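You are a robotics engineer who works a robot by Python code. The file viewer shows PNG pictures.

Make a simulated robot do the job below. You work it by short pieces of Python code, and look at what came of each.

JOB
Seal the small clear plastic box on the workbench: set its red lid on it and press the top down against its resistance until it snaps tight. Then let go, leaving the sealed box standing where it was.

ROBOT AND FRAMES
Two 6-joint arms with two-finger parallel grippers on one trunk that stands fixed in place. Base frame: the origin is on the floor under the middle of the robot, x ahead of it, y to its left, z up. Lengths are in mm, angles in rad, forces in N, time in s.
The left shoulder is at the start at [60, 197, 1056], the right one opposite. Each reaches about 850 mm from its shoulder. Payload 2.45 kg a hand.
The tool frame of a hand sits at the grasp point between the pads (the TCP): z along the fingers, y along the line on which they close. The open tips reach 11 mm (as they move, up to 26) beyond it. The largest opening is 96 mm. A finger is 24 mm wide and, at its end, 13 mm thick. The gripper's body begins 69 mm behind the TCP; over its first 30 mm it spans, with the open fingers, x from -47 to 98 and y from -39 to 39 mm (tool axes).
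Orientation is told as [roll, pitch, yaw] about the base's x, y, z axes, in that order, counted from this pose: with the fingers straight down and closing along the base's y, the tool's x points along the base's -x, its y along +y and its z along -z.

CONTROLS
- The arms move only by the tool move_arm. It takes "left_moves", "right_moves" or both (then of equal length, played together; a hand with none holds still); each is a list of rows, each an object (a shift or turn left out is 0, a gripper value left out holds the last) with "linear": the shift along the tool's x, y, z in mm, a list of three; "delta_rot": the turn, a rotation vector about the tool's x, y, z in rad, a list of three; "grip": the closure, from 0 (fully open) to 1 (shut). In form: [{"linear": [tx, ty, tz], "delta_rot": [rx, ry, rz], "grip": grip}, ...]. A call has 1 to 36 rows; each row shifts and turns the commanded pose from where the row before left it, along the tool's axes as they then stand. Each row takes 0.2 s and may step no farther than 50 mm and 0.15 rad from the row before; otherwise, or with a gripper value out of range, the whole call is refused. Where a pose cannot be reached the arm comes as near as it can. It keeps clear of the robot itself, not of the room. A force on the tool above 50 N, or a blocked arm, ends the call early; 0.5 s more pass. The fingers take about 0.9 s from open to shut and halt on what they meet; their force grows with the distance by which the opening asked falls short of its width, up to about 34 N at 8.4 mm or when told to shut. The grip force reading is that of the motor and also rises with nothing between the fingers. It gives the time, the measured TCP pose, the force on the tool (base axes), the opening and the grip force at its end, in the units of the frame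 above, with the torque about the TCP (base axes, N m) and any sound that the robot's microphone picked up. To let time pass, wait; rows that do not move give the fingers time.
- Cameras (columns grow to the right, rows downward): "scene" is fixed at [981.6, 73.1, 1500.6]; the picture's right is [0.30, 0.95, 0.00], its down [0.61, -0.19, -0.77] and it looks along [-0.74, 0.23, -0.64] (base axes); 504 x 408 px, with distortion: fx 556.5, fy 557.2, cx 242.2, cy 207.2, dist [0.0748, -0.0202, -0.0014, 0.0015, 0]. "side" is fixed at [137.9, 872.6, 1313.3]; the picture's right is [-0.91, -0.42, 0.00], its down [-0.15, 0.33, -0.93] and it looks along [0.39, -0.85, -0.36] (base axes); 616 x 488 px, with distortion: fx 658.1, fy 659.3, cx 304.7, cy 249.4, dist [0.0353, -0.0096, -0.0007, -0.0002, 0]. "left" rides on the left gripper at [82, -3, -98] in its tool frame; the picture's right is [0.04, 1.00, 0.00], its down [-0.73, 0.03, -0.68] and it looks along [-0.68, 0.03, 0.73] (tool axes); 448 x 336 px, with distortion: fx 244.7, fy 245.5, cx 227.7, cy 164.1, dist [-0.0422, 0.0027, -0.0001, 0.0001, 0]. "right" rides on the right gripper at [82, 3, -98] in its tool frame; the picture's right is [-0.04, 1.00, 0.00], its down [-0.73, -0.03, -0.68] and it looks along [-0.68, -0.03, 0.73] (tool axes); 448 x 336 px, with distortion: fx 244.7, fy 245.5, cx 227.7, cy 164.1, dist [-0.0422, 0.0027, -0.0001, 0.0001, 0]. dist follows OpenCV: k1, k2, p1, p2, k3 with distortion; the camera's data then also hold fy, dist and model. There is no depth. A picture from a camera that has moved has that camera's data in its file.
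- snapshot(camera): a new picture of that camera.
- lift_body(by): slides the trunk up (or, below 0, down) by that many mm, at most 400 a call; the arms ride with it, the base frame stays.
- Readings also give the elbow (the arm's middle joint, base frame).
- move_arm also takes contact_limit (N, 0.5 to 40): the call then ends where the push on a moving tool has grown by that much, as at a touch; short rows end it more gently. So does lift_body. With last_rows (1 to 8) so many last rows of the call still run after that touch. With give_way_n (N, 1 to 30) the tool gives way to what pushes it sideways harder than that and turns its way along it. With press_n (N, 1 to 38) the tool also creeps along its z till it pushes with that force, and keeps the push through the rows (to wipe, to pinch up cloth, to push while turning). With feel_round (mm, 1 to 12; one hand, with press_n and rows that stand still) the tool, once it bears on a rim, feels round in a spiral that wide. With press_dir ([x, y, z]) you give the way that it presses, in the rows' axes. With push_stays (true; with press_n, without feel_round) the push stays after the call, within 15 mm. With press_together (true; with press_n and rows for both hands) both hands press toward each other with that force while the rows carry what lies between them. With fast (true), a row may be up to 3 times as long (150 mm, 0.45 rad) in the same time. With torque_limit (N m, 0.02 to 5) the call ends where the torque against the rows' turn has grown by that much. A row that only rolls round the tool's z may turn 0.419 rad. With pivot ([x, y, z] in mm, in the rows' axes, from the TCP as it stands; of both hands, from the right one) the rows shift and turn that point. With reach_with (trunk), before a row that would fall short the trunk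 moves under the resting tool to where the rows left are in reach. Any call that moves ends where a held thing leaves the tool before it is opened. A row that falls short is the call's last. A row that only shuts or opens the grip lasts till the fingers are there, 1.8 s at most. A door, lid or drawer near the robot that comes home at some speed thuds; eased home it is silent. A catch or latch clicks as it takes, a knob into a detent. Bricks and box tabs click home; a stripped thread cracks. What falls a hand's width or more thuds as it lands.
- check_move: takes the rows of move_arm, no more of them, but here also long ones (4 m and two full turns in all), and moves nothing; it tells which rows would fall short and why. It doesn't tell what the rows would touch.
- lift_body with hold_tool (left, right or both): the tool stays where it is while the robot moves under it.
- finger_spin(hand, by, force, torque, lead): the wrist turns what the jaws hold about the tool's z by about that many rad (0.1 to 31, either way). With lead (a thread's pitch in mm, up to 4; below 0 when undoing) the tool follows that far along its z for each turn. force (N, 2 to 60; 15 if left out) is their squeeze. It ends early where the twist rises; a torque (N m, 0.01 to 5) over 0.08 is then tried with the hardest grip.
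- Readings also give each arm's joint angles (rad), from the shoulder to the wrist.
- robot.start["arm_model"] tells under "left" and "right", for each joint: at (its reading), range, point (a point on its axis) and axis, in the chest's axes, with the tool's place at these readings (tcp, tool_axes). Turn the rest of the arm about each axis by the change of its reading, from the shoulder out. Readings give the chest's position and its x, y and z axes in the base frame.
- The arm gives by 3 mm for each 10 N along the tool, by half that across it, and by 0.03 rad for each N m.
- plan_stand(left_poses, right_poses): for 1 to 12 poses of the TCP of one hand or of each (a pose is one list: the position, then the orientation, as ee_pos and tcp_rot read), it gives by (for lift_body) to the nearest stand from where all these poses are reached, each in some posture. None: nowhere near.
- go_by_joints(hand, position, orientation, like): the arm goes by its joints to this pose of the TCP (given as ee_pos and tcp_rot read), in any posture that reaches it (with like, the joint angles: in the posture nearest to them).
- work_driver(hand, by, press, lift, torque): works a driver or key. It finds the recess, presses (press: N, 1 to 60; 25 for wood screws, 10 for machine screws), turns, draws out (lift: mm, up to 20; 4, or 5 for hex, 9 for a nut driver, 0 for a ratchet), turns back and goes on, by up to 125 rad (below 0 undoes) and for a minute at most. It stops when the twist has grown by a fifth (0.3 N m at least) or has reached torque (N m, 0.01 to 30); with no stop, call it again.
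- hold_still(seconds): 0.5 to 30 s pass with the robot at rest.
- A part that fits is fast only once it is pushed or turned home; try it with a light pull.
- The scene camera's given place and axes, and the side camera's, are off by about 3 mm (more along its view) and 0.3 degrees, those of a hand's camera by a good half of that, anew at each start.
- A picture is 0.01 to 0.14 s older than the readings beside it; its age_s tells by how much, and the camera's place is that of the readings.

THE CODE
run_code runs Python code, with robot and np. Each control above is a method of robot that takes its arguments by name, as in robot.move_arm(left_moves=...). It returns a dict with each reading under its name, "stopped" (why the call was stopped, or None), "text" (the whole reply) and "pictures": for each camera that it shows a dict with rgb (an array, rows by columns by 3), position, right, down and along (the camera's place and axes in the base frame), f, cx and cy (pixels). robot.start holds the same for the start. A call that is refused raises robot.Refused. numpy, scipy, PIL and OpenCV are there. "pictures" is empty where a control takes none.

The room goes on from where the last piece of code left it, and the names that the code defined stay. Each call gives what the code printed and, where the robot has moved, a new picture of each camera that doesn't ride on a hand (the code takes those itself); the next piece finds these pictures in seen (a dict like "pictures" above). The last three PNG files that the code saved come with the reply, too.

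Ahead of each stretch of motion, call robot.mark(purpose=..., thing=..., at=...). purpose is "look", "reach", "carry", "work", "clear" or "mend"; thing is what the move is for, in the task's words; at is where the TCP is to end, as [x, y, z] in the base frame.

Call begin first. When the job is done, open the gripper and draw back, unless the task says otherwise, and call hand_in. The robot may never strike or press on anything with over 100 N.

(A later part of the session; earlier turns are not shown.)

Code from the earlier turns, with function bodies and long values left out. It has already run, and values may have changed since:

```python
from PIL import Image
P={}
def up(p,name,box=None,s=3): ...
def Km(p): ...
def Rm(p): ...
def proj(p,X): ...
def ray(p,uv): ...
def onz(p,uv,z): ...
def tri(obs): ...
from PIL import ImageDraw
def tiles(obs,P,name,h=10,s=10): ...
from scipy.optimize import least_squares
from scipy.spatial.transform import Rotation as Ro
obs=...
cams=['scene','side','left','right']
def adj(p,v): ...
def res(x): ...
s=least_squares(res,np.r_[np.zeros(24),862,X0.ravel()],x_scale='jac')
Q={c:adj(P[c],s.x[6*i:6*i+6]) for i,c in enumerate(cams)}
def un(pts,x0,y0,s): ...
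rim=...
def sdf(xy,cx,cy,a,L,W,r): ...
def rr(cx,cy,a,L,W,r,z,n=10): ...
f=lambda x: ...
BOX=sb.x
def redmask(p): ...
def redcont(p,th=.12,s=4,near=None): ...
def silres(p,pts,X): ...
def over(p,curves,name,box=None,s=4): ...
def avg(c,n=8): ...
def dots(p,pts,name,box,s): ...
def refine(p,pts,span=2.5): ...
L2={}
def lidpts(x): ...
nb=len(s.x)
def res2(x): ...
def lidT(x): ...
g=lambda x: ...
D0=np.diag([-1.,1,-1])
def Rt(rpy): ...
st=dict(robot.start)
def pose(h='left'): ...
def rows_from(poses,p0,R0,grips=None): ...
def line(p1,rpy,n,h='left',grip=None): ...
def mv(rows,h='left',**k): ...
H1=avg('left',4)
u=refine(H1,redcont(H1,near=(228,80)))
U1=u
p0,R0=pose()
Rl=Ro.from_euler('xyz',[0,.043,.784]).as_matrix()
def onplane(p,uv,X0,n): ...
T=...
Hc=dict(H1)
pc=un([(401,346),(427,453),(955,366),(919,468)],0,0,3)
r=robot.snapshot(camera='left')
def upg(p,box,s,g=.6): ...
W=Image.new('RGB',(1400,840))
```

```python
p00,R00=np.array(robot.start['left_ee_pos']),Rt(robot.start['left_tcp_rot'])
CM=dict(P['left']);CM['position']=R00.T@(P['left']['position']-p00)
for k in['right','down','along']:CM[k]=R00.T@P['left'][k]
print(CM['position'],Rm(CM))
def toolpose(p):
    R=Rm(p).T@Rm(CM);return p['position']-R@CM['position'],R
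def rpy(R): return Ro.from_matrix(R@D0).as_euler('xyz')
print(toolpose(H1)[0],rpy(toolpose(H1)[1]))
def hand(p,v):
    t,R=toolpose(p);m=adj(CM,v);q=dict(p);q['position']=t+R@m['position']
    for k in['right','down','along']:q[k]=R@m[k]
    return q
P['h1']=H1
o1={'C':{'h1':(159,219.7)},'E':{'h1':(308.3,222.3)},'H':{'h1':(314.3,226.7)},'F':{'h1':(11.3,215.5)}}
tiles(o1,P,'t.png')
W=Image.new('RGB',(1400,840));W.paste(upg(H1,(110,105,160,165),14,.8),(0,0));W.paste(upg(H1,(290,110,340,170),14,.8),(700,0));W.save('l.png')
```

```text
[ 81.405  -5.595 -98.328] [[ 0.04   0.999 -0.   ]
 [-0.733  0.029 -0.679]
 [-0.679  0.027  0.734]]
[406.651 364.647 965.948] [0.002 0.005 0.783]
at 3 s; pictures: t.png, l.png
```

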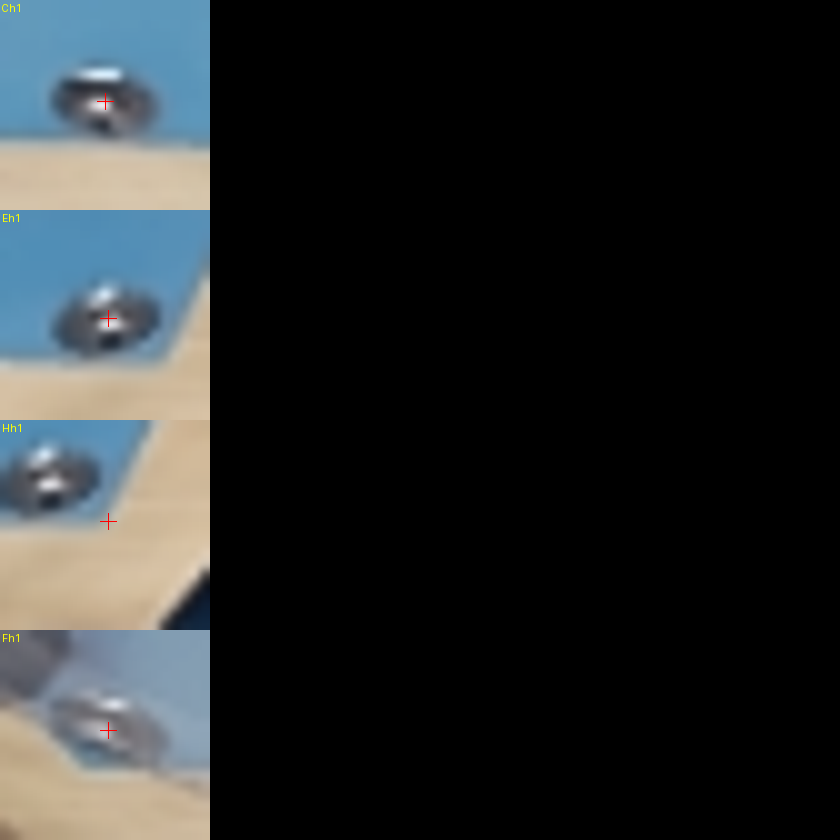

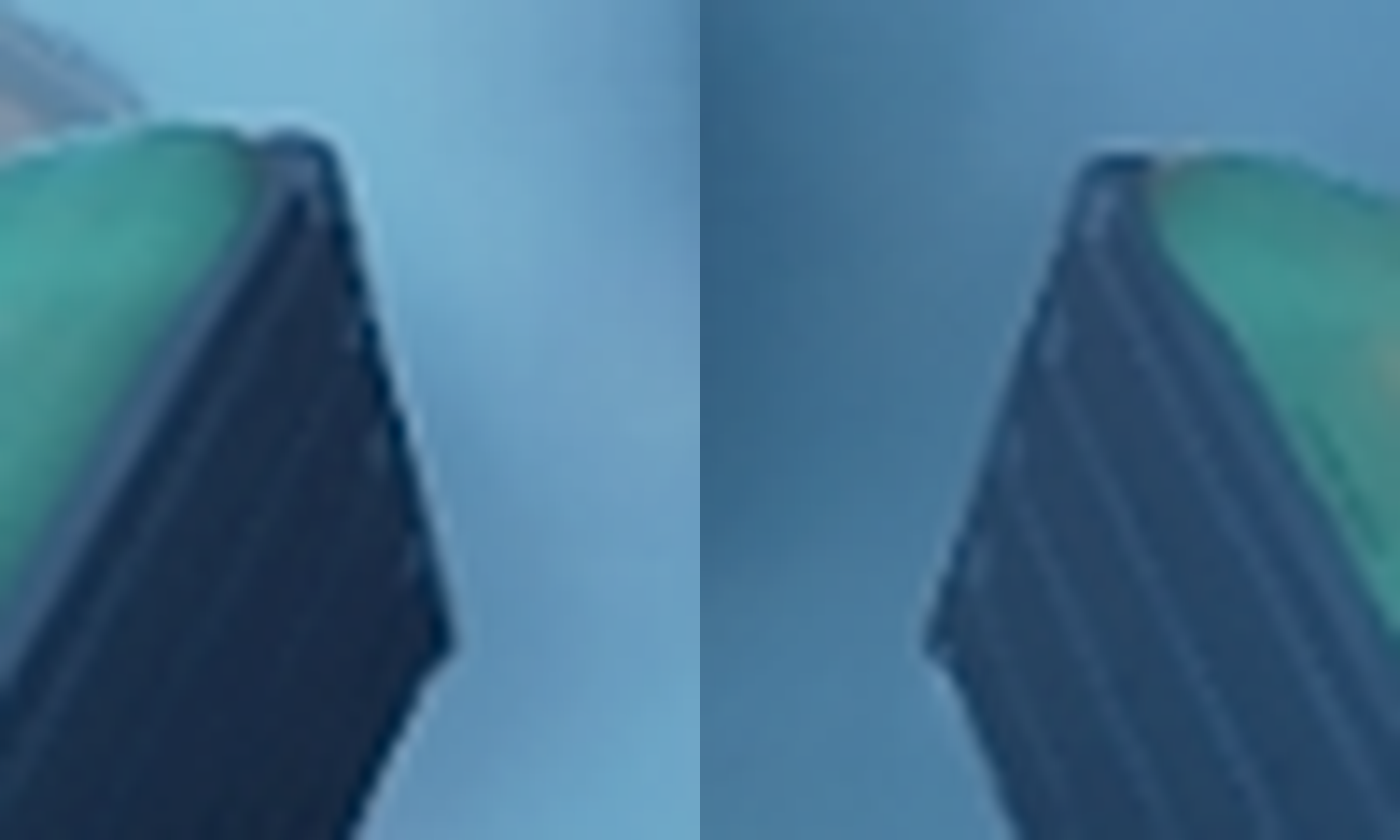

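```python
CM['position']=np.array([82.,-3,-98])
print(toolpose(P['left'])[0],toolpose(H1)[0])
for k,uv in {'C':(159,219.7),'E':(308.1,222.5),'H':(314,227.2),'F':(11.3,215.3),'I':(8.7,219.4)}.items(): obs[k]['h1']=uv
PADuv=np.array([[110+332/14-.5,105+133/14-.5],[110+457/14-.5,105+655/14-.5],[290+385/14-.5,110+153/14-.5],[290+221/14-.5,110+650/14-.5]])
L3=dict(L2);L3['h1']=U1[~np.isnan(U1[:,0])][2:-2]
def lidM(x):
    cx,cy,a,L,W,r,z0,h,b,rx,ry,dr=x
    X=np.vstack([rr(0,0,0,L+2*dr,W+2*dr,r+dr,0)]+[rr(0,0,0,L-2*b*(1-np.cos(t)),W-2*b*(1-np.cos(t)),r-b*(1-np.cos(t)),h-b+b*np.sin(t)) for t in np.linspace(0,np.pi/2,5)])
    return X@Ro.from_euler('xyz',[rx,ry,a]).as_matrix().T+[cx,cy,z0]
# drop points on the short ends
for c in L3:
    T=(onz(Q.get(c,H1),L3[c],875)-[408.8,365.4,875])@Rl
    L3[c]=L3[c][~((np.abs(T[:,0])>70)&(np.abs(T[:,1])<28))]
hv=['left','h1']
def camsof(x):
    Qq={c:adj(P[c],x[6*i:6*i+6]) for i,c in enumerate(cams)}
    for j,c in enumerate(hv): Qq[c]=adj(hand(P[c],x[12:18]),x[nb+19+6*j:nb+25+6*j])
    return Qq
def res3(x):
    Qq=camsof(x);X=x[25:nb].reshape(-1,3);r=[]
    for i,c in enumerate(cams):
        s_=1 if i<2 else .55
        r+=list(x[6*i:6*i+3]/(2.5*s_))+list(x[6*i+3:6*i+6]/(.004*s_))
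    for j,c in enumerate(hv): r+=list(x[nb+19+6*j:nb+25+6*j]/[.5,.5,.5,.001,.001,.001])
    for Xi,(k,o) in zip(X,obs.items()):
        for c,uv in o.items(): r+=list((proj(Qq[c],Xi)[0]-uv)/.35)
        r.append((Xi[2]-x[24]-(1 if k<'G' else 0))/.4)
    pd=onz(adj(CM,x[12:18]),PADuv,11);r+=[pd[:,1].mean()/.2,pd[:,0].mean()/1.5]
    l=x[nb:nb+12];bx=x[nb+12:nb+19]
    return np.concatenate([r]+[silres(Qq[c],u,lidM(l))/.6 for c,u in L3.items()]+[sdf(onz(Qq[c],u,bx[6]),*bx[:6])/1.5 for c,u in rim.items()]+[[(l[8]-3)/1,l[11]/.7]])
s3=least_squares(res3,np.r_[s.x,408.8,365.4,.784,167,96,29,863.8,17,3,0,.043,0,BOX,np.zeros(12)],x_scale='jac',loss='soft_l1',max_nfev=40)
print(s3.cost,s3.x[:24].reshape(4,6),s3.x[24],'\nlid',s3.x[nb:nb+12],'\nbox',s3.x[nb+12:nb+19],'\n',s3.x[nb+19:])
print(onz(adj(CM,s3.x[12:18]),PADuv,11))
Q3=camsof(s3.x)
for c,u in L3.items(): print(c,silres(Q3[c],u,lidM(s3.x[nb:nb+12]))[::3].round(1))
```

```text
[ 363.694  402.606 1148.638] [408.904 363.228 966.268]
29.403760516295495 [[-0.25  -3.606 -0.58  -0.003 -0.     0.003]
 [ 0.939 -1.479 -0.593  0.001  0.001  0.   ]
 [-0.352  1.107 -1.271 -0.    -0.    -0.   ]
 [ 1.069 -0.425 -0.257 -0.001 -0.001 -0.001]] 860.6549202208982 
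lid [409.329 365.023   0.785 169.633  97.931  30.477 864.569  16.932   3.109  -0.002   0.044  -1.07 ] 
box [580.634 316.642   0.025 162.7    91.048  26.468 919.6  ] 
 [-0.412 -0.07   0.061 -0.     0.001 -0.     0.195  0.298  0.019  0.001 -0.     0.   ]
[[ 13.058 -48.266  11.   ]
 [-12.106 -48.492  11.   ]
 [ 12.976  48.316  11.   ]
 [-11.867  48.359  11.   ]]
scene [-0.2 -0.   0.2  0.  -0.1  0.1  0.  -0.   0.  -0.2  0.  -0.1 -0.1 -0.   0.1  0.   0.1 -0.   0.1  0.1 -0.  -0.1]
side [-0.4 -0.2  0.1  0.3  0.2  0.3  0.1  0.1  0.2  0.1  0.2  0.1  0.   0.1 -0.2 -0.1 -0.1  0.2 -0.2 -0.2 -0.   0.   0.   0.  -0.  -0.  -0.   0.   0.  -0.1  0.2
  0.3  0.2 -0.1 -0.2 -0.3]
left [ 0.1 -0.4  0.1  0.1  0.  -0.  -0.  -0.1 -0.1 -0.1 -0.1 -0.2 -0.1  0.   0.1  0.1  0.  -0.2 -0.2 -0.2 -0.2 -0.1 -0.  -0.1  0. ]
h1 [-0.  -0.   0.1  0.1  0.1  0.1  0.1  0.1 -0.   0.   0.1  0.1 -0.1 -0.1 -0.1 -0.1 -0.1 -0.2 -0.2  0.  -0.2 -0.1  0.1  0.1  0.  -0.3 -0.2 -0.  -0.1 -0.  -0.1
  0.   0.   0.   0.   0.1  0.   0.1  0.1  0.   0.1  0.  -0. ]
at 3 s; pictures: none, as the robot has not moved
```

```python
LM=s3.x[nb:nb+12].copy();BOX=s3.x[nb+12:nb+19].copy();HV=s3.x[12:18].copy()
RL=Ro.from_euler('xyz',[LM[9],LM[10],LM[2]]).as_matrix();CL=LM[[0,1,6]]
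def ov(p,box,s,curves,g=.6):
    im=upg(p,box,s,g);d=ImageDraw.Draw(im)
    for X in curves:
        uv=(proj(p,X)-box[:2]+.5)*s;d.line([tuple(u) for u in np.vstack([uv,uv[:1]])],fill='yellow')
    return im
X=lidM(LM);cv=[X[:40],X[40:80]]
for sg in(1,-1): cv.append(np.array([[86*sg,-22,0],[86*sg,22,0],[86*sg,22,15],[86*sg,-22,15]])@RL.T+CL)
for c,n,b1,b2 in[('side','sd',(175,428,225,488),(315,412,365,472)),('scene','s',(250,220,300,280),(332,242,382,302)),('left','l',(133,0,183,60),(212,55,262,115))]:
    W=Image.new('RGB',(1400,840));W.paste(ov(Q3[c],b1,14,cv),(0,0));W.paste(ov(Q3[c],b2,14,cv),(700,0));W.save(n+'.png')
print((onz(Q3['side'],un([(800,5),(1200,590)],70,300,4),860)-CL)@RL)
```

```text
[[-110.363 -355.901  -10.166]
 [-102.146   26.126   -9.065]]
at 3 s; pictures: sd.png, s.png, l.png
```

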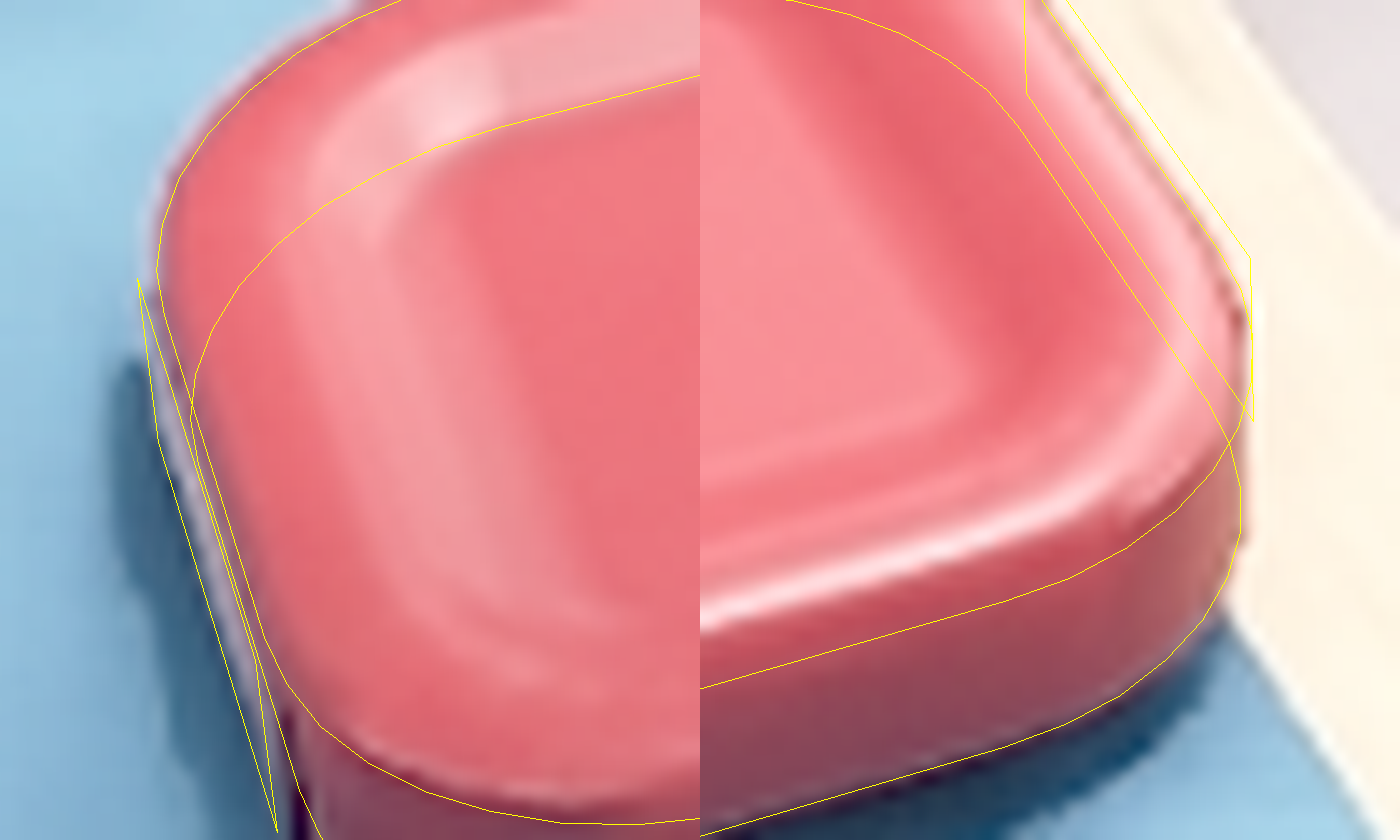

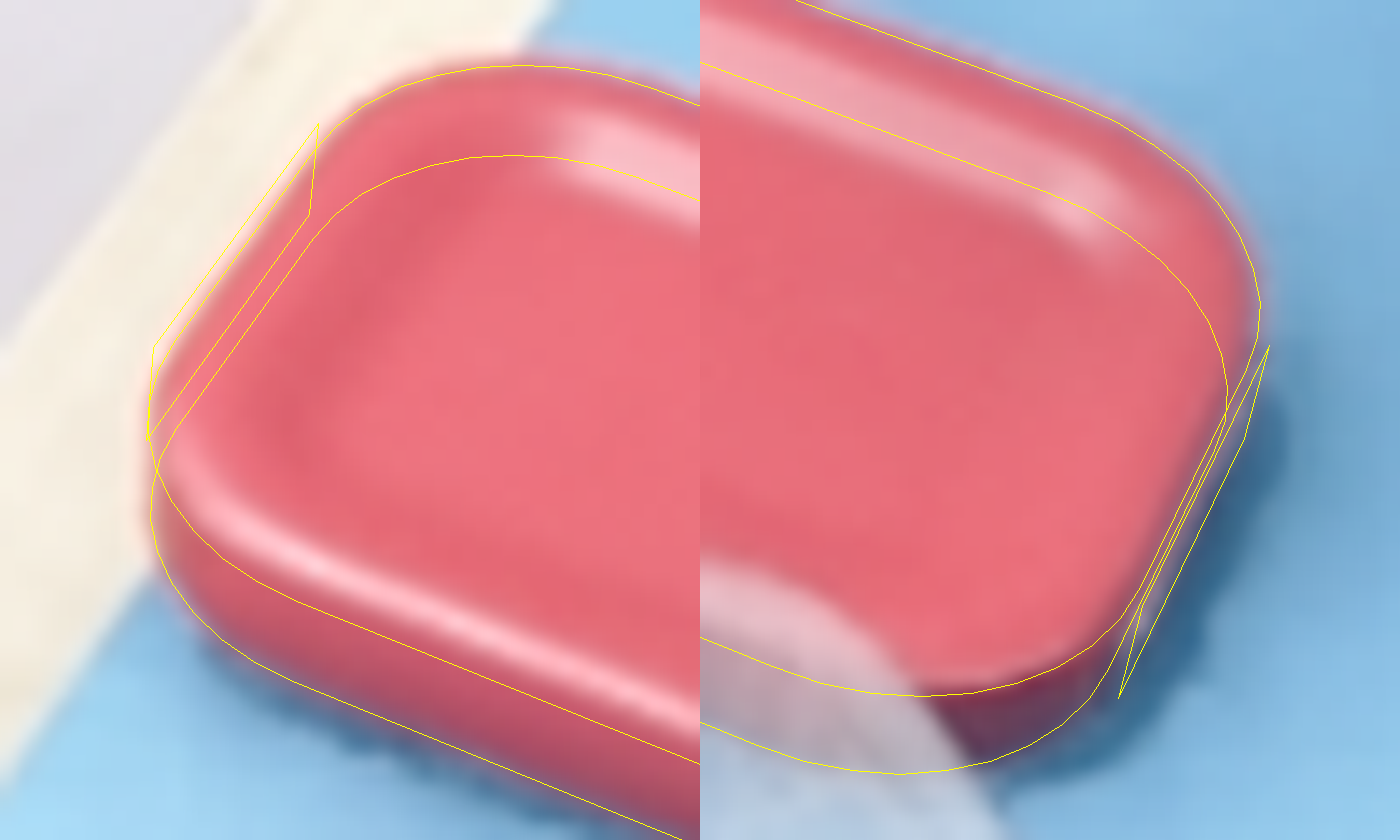

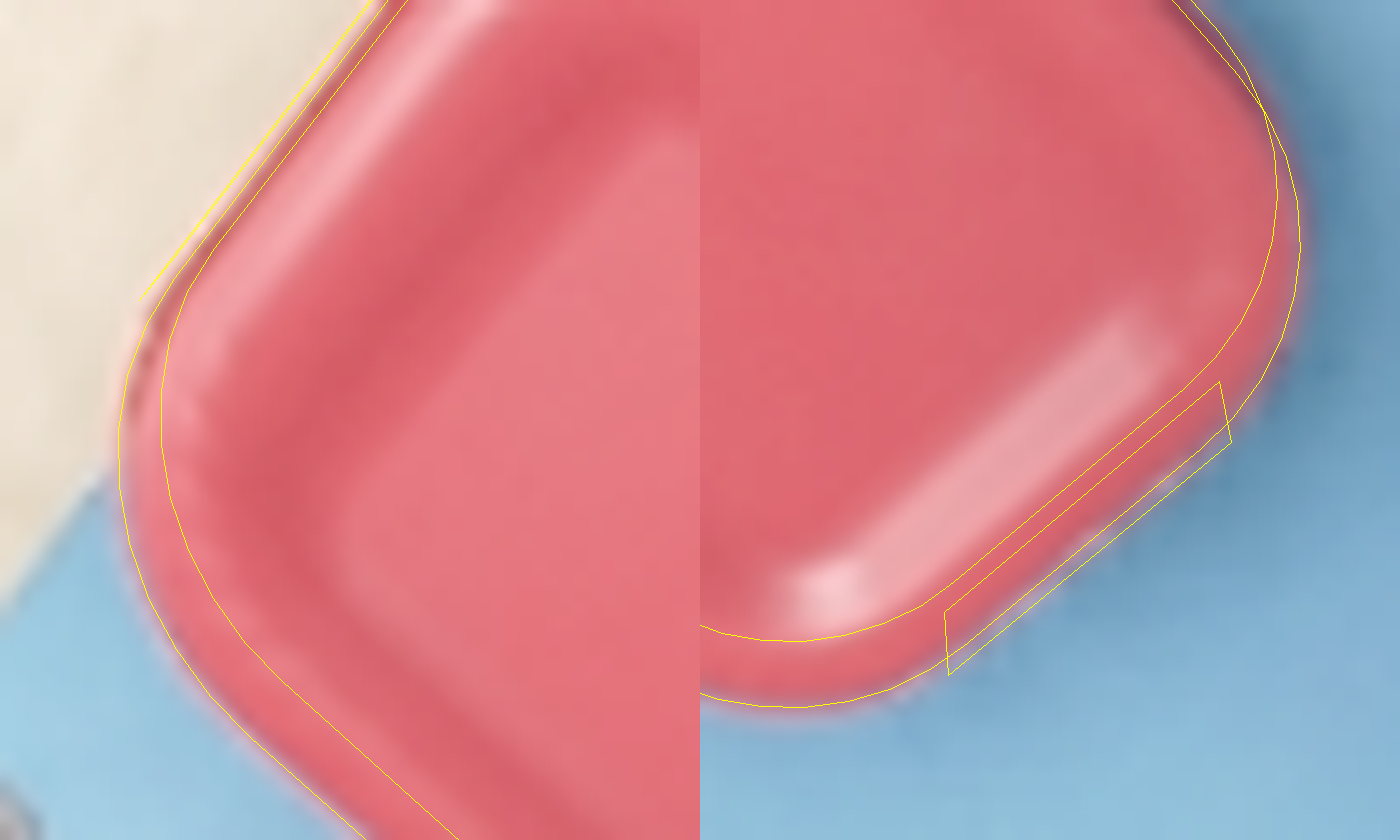

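```python
def pose(h='left'):
    return toolpose(robot.snapshot(camera='left')['pictures']['left'])
G_RPY=[0,.044,.785]
tgt=CL+RL@[-82,0,38];print(tgt)
rows=line(tgt,G_RPY,6)
c=robot.check_move(left_moves=rows)['text'];print(c)
if 'every row' in c:
    robot.mark(purpose='reach',thing='red lid',at=tgt.tolist())
    r=mv(rows)
    H2=avg('left',4);up(H2,'l.png',s=3);t,R=toolpose(H2);print(t,rpy(R),RL.T@(t-CL))
```

```text
[352.522 308.366 906.174]
every row is in reach
time: 4.9
left_ee_pos: [352.0, 312.4, 906.5]
left_tcp_rot: [-0.001, 0.034, 0.783]
left_contact_force: [-0.2, -0.1, 1.0]
left_torque: [-0.01, 0.0, 0.0]
left_gripper_width: 95.9
left_grasp_force: 0.0
left_joint angles: [0.286, 0.225, 0.0, 2.274, -0.546, 0.644, 0.942]
left_elbow: [162.8, 333.8, 1344.5]
left joints allow a turn about the tool's z of: [3.84, -2.094]
chest position: [0.3, -0.1, 1054.2]
[352.24  310.141 906.338] [-0.001  0.037  0.783] [-80.954   1.455  38.214]
at 5 s; pictures: scene, side, l.png
```

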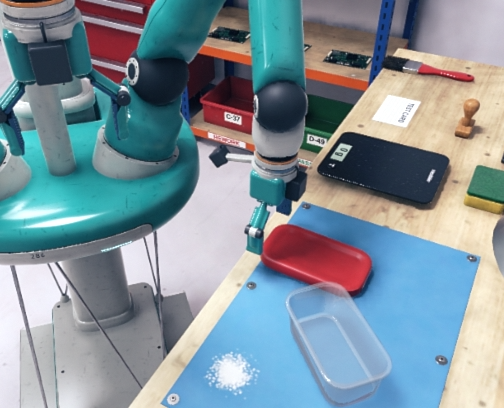

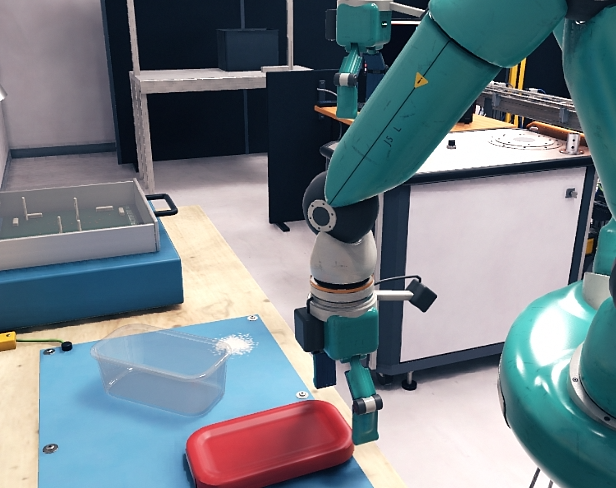

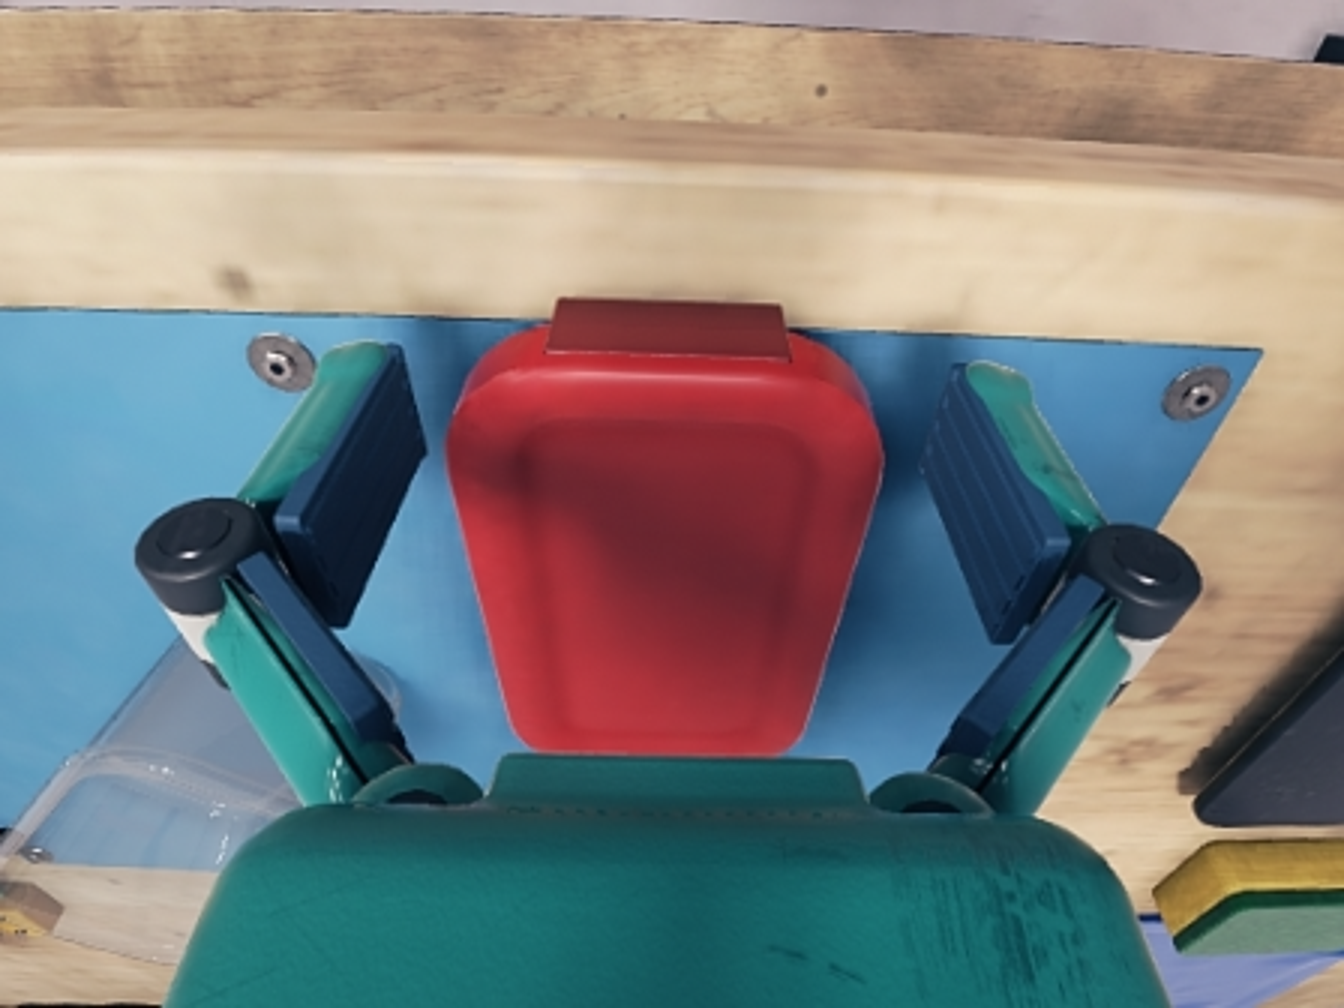

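```python
P['h2']=H2
for k,uv in {'A':(281,362),'C':(37,855)}.items(): obs[k]['h2']=tuple(np.array(uv)/3-.5)
obs['D']={'scene':(305.7,205.7),'h2':tuple(np.array((1196,393))/3-.5)}
obs['J']={'scene':(302.5,200.7),'h2':tuple(np.array((1263,351))/3-.5)}
u=refine(H2,redcont(H2,near=(228,180)));u=u[~np.isnan(u[:,0])];u=u[(u[:,1]<247)&~((u[:,1]<125)&(u[:,0]>178)&(u[:,0]<268))];L3['h2']=u
hv=['left','h1','h2']
s4=least_squares(res3,np.r_[s3.x[:nb],271,408,861.7,255,408,860.7,s3.x[nb:],np.zeros(6)] if (nb:=nb) is None else None,max_nfev=1) if False else None
x0=np.r_[s3.x[:nb],271,408,861.7,255,408,860.7,s3.x[nb:],np.zeros(6)];nb+=6
s4=least_squares(res3,x0,x_scale='jac',loss='soft_l1',max_nfev=40)
print(s4.cost,s4.x[:24].reshape(4,6),s4.x[24],'\nlid',s4.x[nb:nb+12],'\nbox',s4.x[nb+12:nb+19],'\n',s4.x[nb+19:])
print(onz(adj(CM,s4.x[12:18]),PADuv,11))
Q4=camsof(s4.x)
LM=s4.x[nb:nb+12].copy();BOX=s4.x[nb+12:nb+19].copy();HV=s4.x[12:18].copy()
RL=Ro.from_euler('xyz',[LM[9],LM[10],LM[2]]).as_matrix();CL=LM[[0,1,6]]
print(silres(Q4['h2'],L3['h2'],lidM(LM))[::3].round(1))
pl=un([(547,351),(790,362),(781,305),(557,298)],0,0,3)
for uu in(-84,-85,-86,-87): print(uu,((onplane(Q4['h2'],pl,CL+RL@[uu,0,0],RL[:,0])-CL)@RL).round(1).tolist())
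print(((onz(Q4['h2'],pl[2:],860.5)-CL)@RL))
X=lidM(LM)
ov(Q4['h2'],(135,90,310,260),7,[X[:40],X[40:80]],.8).save('l.png')
upg(H2,(140,90,305,160),8,.7).save('l2.png')
```

```text
465.6412588748656 [[ 0.24  -4.18  -0.485 -0.003 -0.     0.002]
 [ 0.936 -1.22  -0.688  0.001  0.001  0.   ]
 [-0.029  1.098 -1.177 -0.    -0.002 -0.001]
 [ 1.352 -0.435 -0.198 -0.002 -0.001 -0.001]] 860.6331599464552 
lid [409.616 364.982   0.785 169.151  97.418  30.456 864.653  16.396   1.83   -0.002   0.045  -0.604] 
box [581.078 316.535   0.024 162.862  91.104  26.488 919.558] 
 [-0.45  -0.058 -0.014 -0.     0.001 -0.     0.416  0.256 -0.215  0.    -0.     0.    -0.166  0.014  0.343  0.    -0.001  0.001]
[[ 13.146 -48.28   11.   ]
 [-12.065 -48.519  11.   ]
 [ 13.099  48.327  11.   ]
 [-11.788  48.398  11.   ]]
[-0.5  0.2  0.5  0.4 -0.3 -0.1  0.  -0.   0.   0.1  0.   0.1  0.1  0.  -0.   0.  -0.  -0.  -0.1 -0.1 -0.2 -0.1  0.  -0.   0.1  0.2  0.1  0.   0.2  0.1  0.1
  0.   0.1 -0.  -0.5  0.   0.4  0.1]
-84 [[-84.0, -24.0, 12.3], [-84.0, 24.2, 13.4], [-84.0, 24.6, -9.2], [-84.0, -24.8, -8.9]]
-85 [[-85.0, -23.7, 13.9], [-85.0, 23.9, 15.0], [-85.0, 24.3, -7.4], [-85.0, -24.4, -7.1]]
-86 [[-86.0, -23.4, 15.4], [-86.0, 23.5, 16.5], [-86.0, 24.0, -5.6], [-86.0, -24.1, -5.3]]
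-87 [[-87.0, -23.1, 17.0], [-87.0, 23.2, 18.1], [-87.0, 23.7, -3.8], [-87.0, -23.8, -3.5]]
[[-84.725  24.359  -7.923]
 [-84.519 -24.598  -7.994]]
at 5 s; pictures: l.png, l2.png
```

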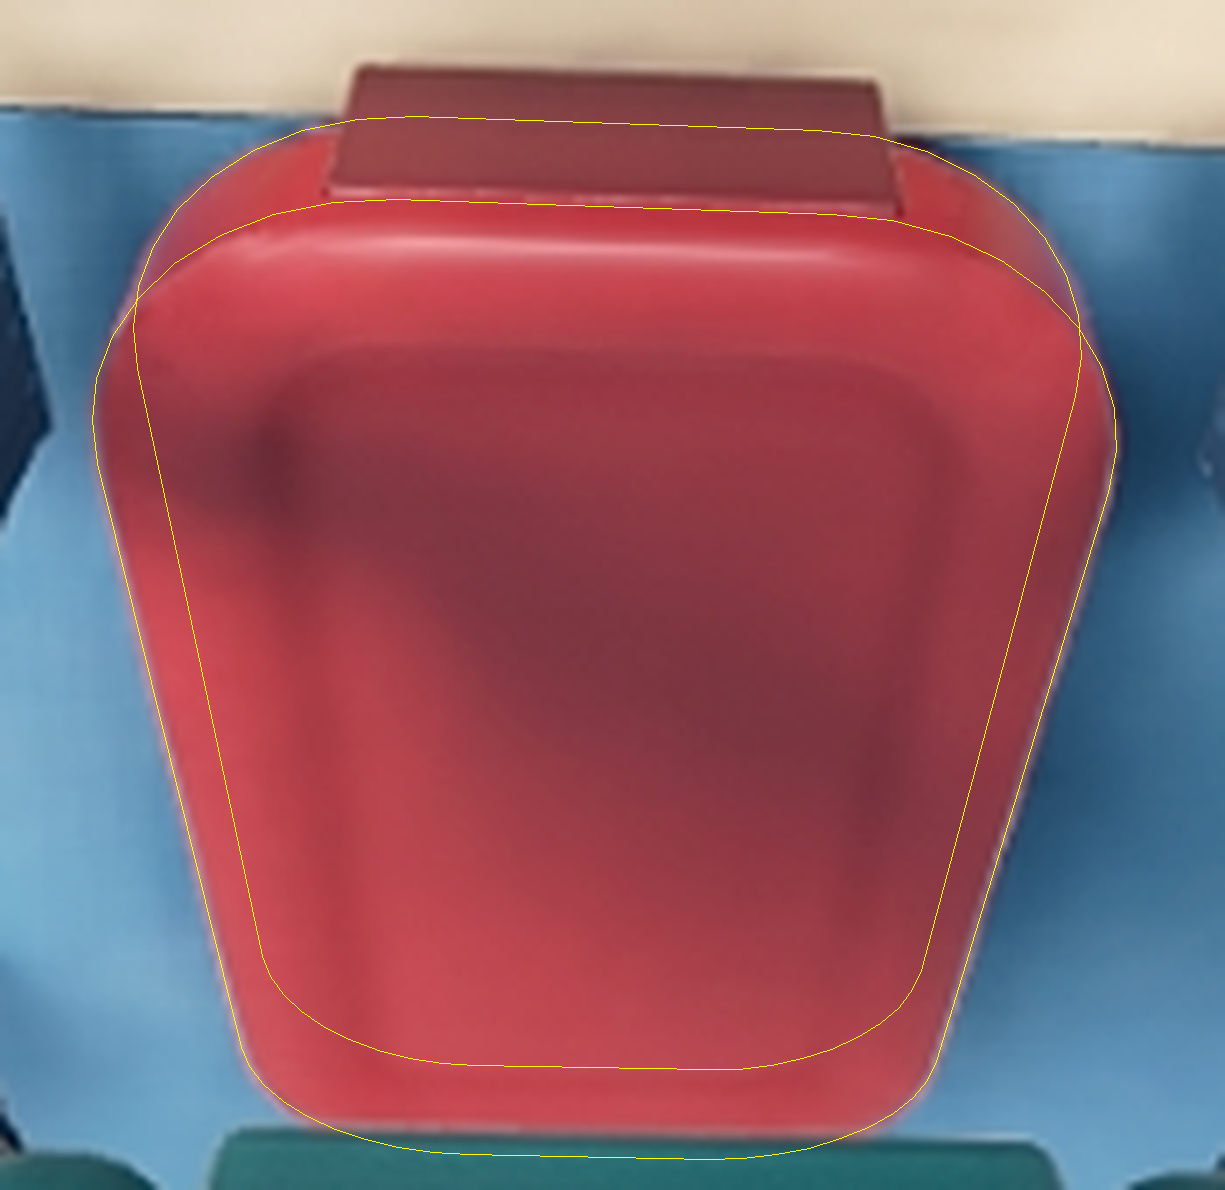

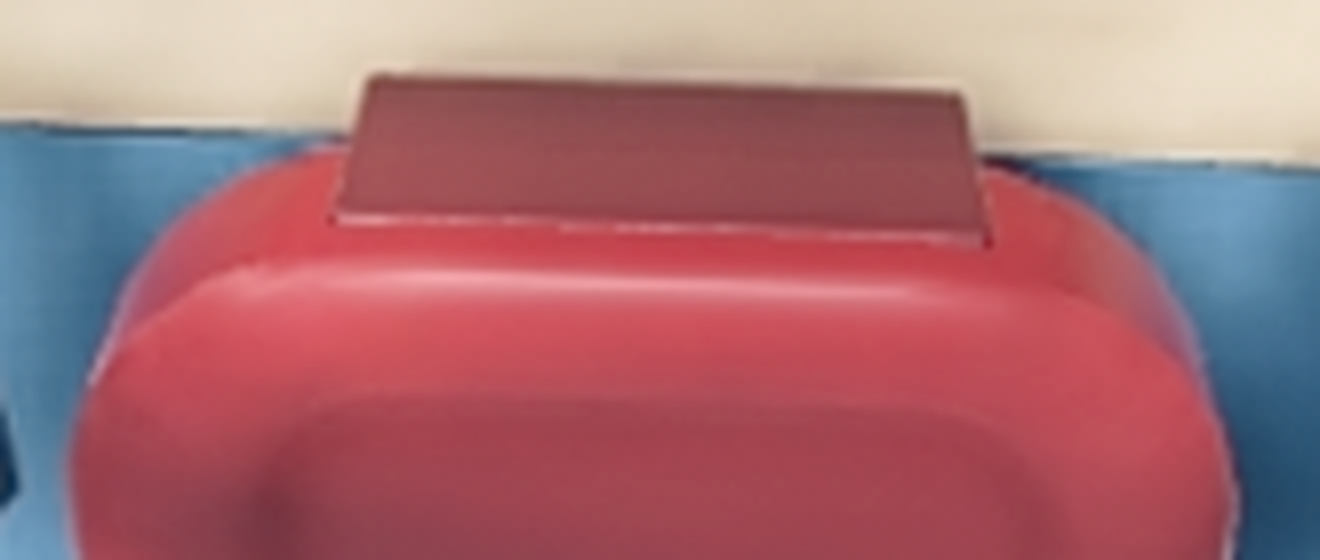

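```python
p0,R0=pose();q0=RL.T@(p0-CL);print(q0)
R1=Rt([0,.045,.785]);w=Ro.from_matrix(R0.T@R1).as_rotvec()
way=[(-80.5,.5,33),(-79.5,0,26),(-78,0,19),(-76.5,0,14),(-75,0,11),(-73.5,0,9.5)]
poses=[(CL+RL@np.array(q),R0@Ro.from_rotvec(w*min(1,(i+1)/3)).as_matrix()) for i,q in enumerate(way)]
robot.mark(purpose='reach',thing='red lid',at=poses[-1][0].tolist())
r=mv(rows_from(poses,p0,R0),contact_limit=5)
H3=avg('left',4);up(H3,'l.png',s=3);t,R=toolpose(H3);print(t,rpy(R),RL.T@(t-CL))
X=lidM(LM)
ov(hand(H3,HV),(110,80,340,260),6,[X[:40],X[40:80]],.8).save('l.png')
```

```text
[-81.142   1.711  38.085]
time: 6.7
left_ee_pos: [358.2, 313.1, 878.1]
left_tcp_rot: [-0.005, 0.045, 0.791]
left_contact_force: [0.6, -0.5, 0.2]
left_torque: [0.0, -0.01, 0.01]
left_gripper_width: 95.9
left_grasp_force: 0.0
left_joint angles: [0.321, 0.316, 0.0, 2.262, -0.595, 0.571, 0.981]
left_elbow: [190.4, 344.7, 1329.3]
left joints allow a turn about the tool's z of: [4.014, -1.92]
chest position: [0.3, -0.1, 1054.3]
[358.408 312.371 879.446] [-0.006  0.044  0.793] [-74.002  -1.028  11.482]
at 7 s; pictures: scene, side, l.png
```

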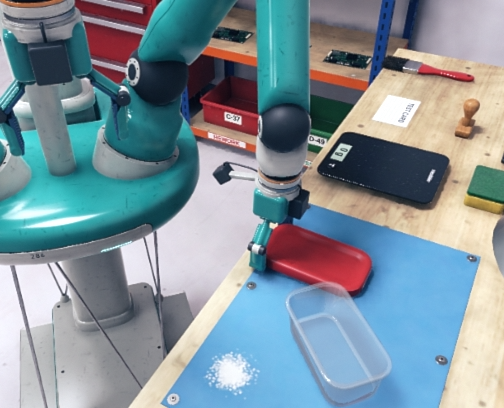

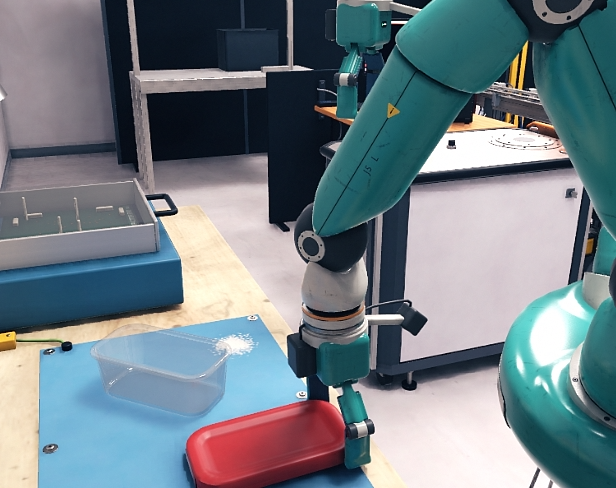

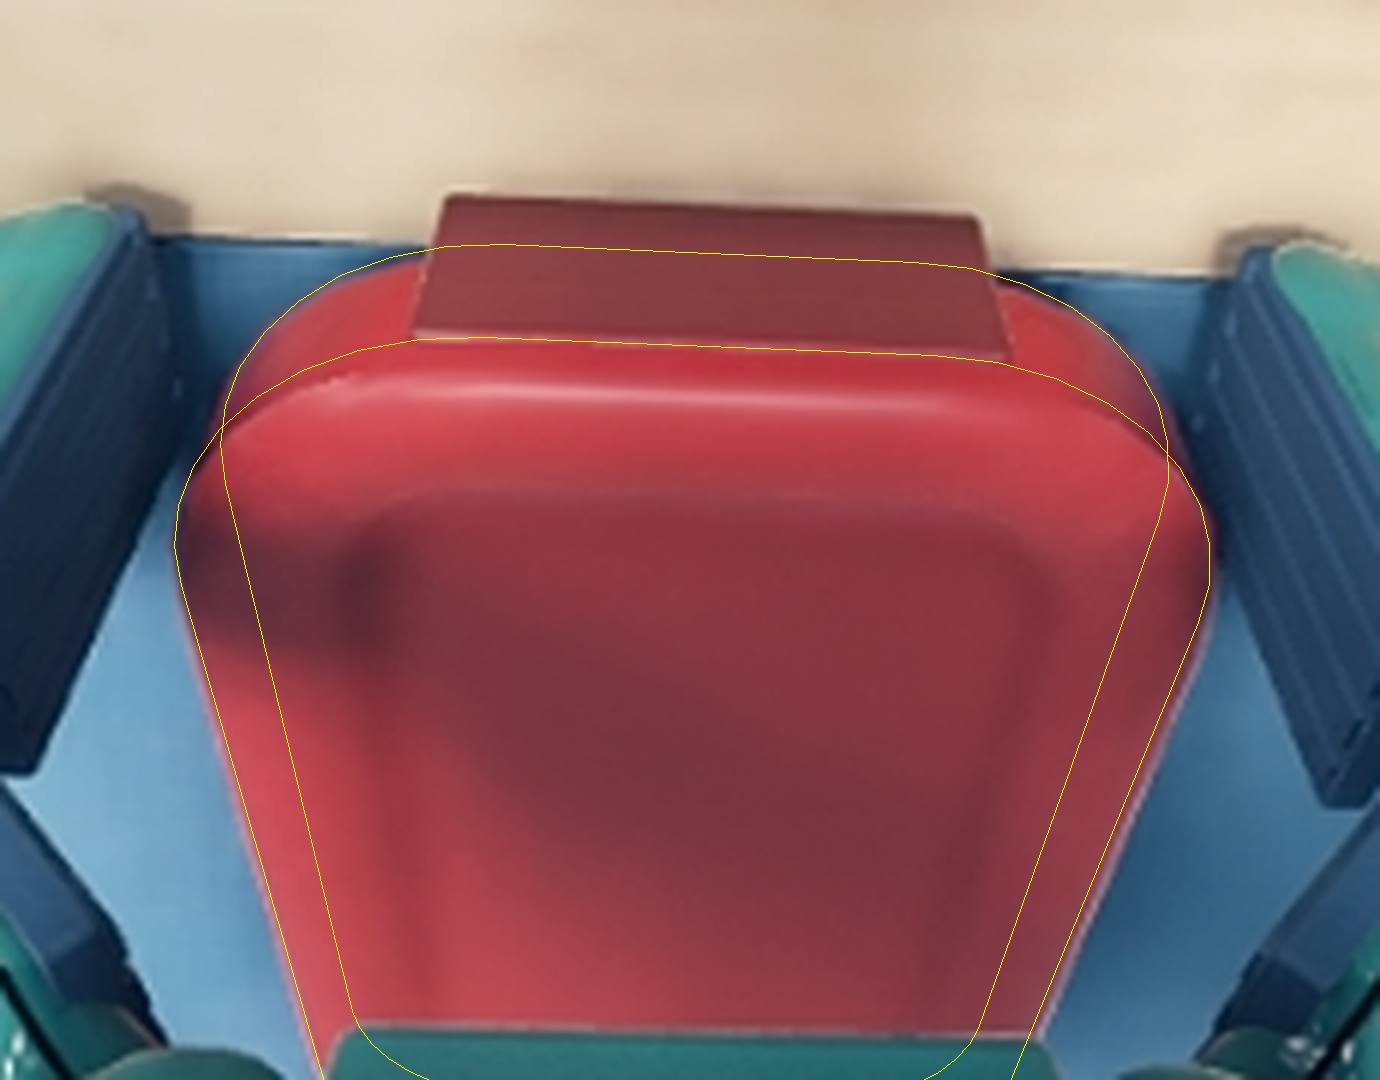

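```python
robot.mark(purpose='reach',thing='red lid',at=t.tolist())
r=mv([{'grip':0.08}])
H4=avg('left',4);t,R=toolpose(H4);print(t,rpy(R),RL.T@(t-CL))
ov(hand(H4,HV),(110,80,340,260),6,[X[:40],X[40:80]],.8).save('l.png')
```

```text
time: 7.2
left_ee_pos: [358.6, 313.1, 877.8]
left_tcp_rot: [-0.005, 0.045, 0.791]
left_contact_force: [0.0, 0.4, 0.8]
left_mean force: [0.19, 0.11, 0.07]
left_torque: [0.01, 0.01, 0.01]
left_gripper_width: 88.1
left_grasp_force: 0.1
left_joint angles: [0.321, 0.318, 0.0, 2.26, -0.595, 0.571, 0.981]
left_elbow: [188.8, 343.4, 1329.3]
left joints allow a turn about the tool's z of: [4.014, -1.92]
chest position: [0.3, -0.2, 1054.2]
[358.837 312.368 879.108] [-0.005  0.045  0.793] [-73.685  -1.334  11.157]
at 7 s; pictures: scene, side, l.png
```

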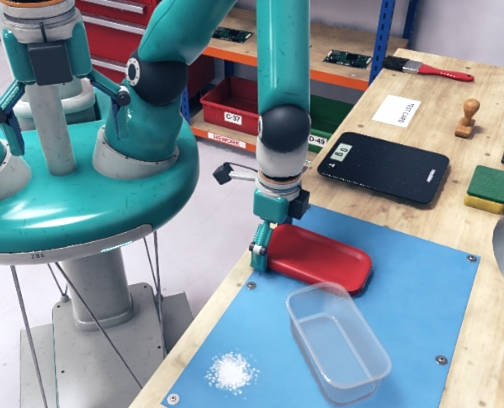

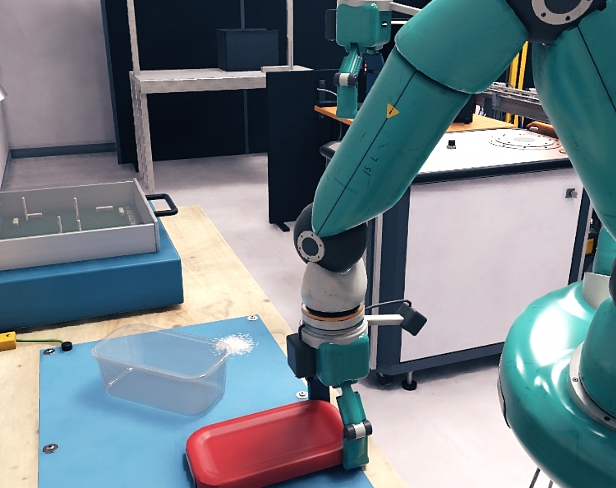

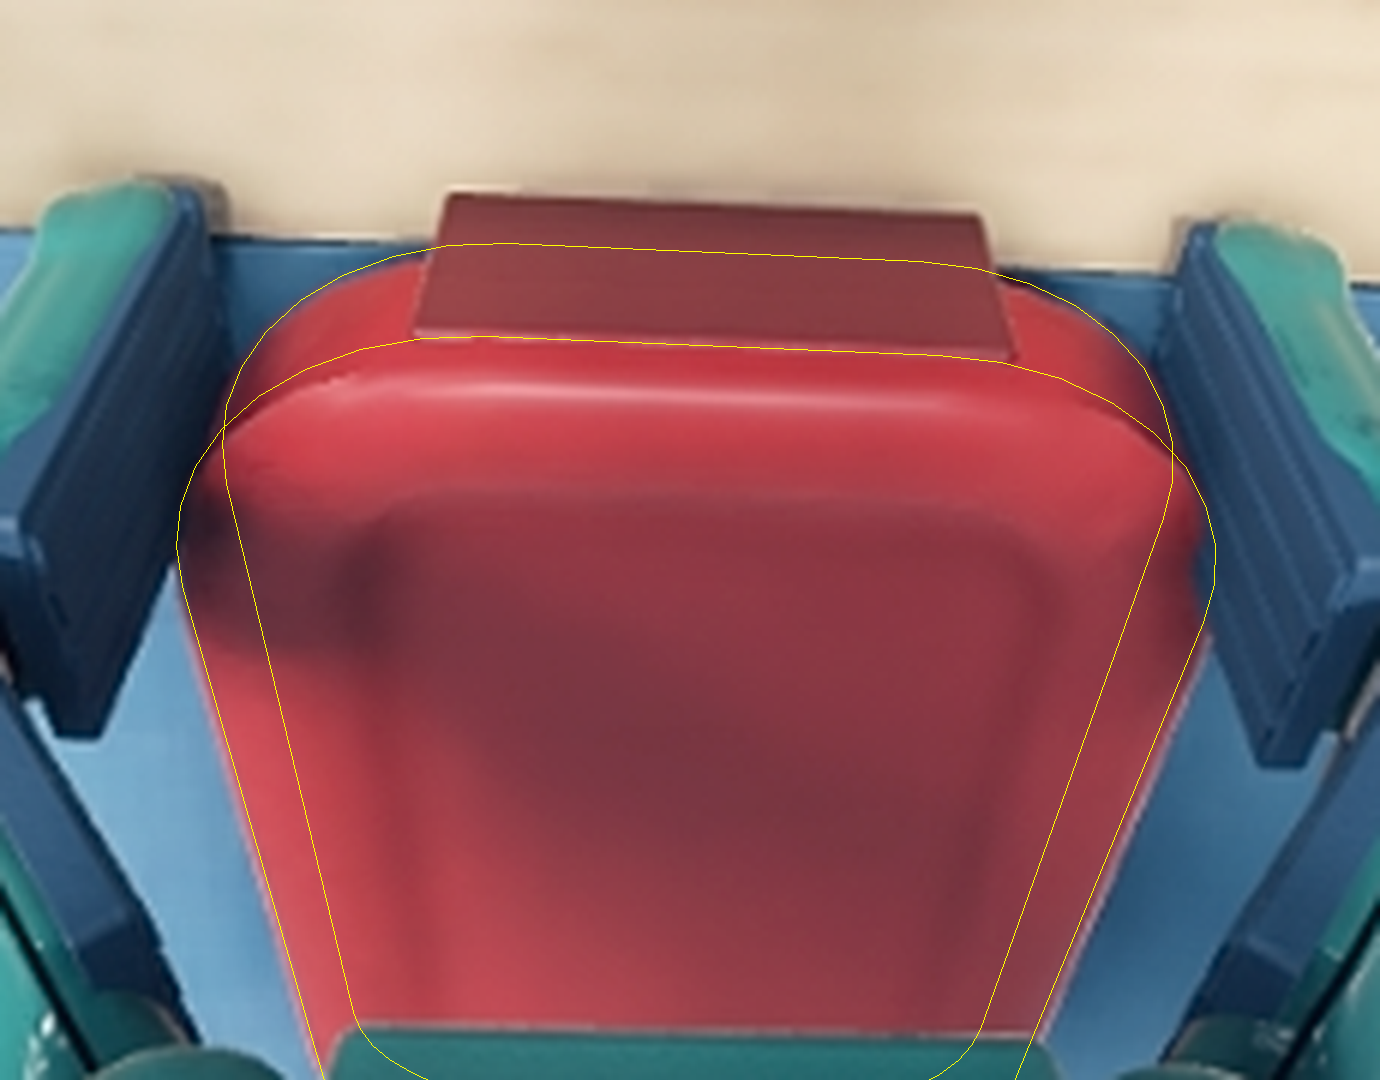

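```python
q=hand(H4,HV);t,R=toolpose(H4)
cv=[]
for sg in(1,-1):
    cv.append(np.array([[12,44*sg,15],[-12,44*sg,15],[-12,44*sg,-22],[12,44*sg,-22]])@R.T+t)
    cv.append(np.array([[12,44*sg,-5.2],[-12,44*sg,-5.2]])@R.T+t)
W=Image.new('RGB',(1400,1200));W.paste(ov(q,(105,100,175,220),10,cv,.55),(0,0));W.paste(ov(q,(280,100,350,220),10,cv,.55),(700,0));W.save('l.png')
W=Image.new('RGB',(1400,1200));W.paste(ov(q,(105,100,175,220),10,[],.55),(0,0));W.paste(ov(q,(280,100,350,220),10,[],.55),(700,0));W.save('l2.png')
upg(seen['side'],(290,370,390,480),9,.7).save('sd.png')
```

```text
at 7 s; pictures: l.png, l2.png, sd.png
```

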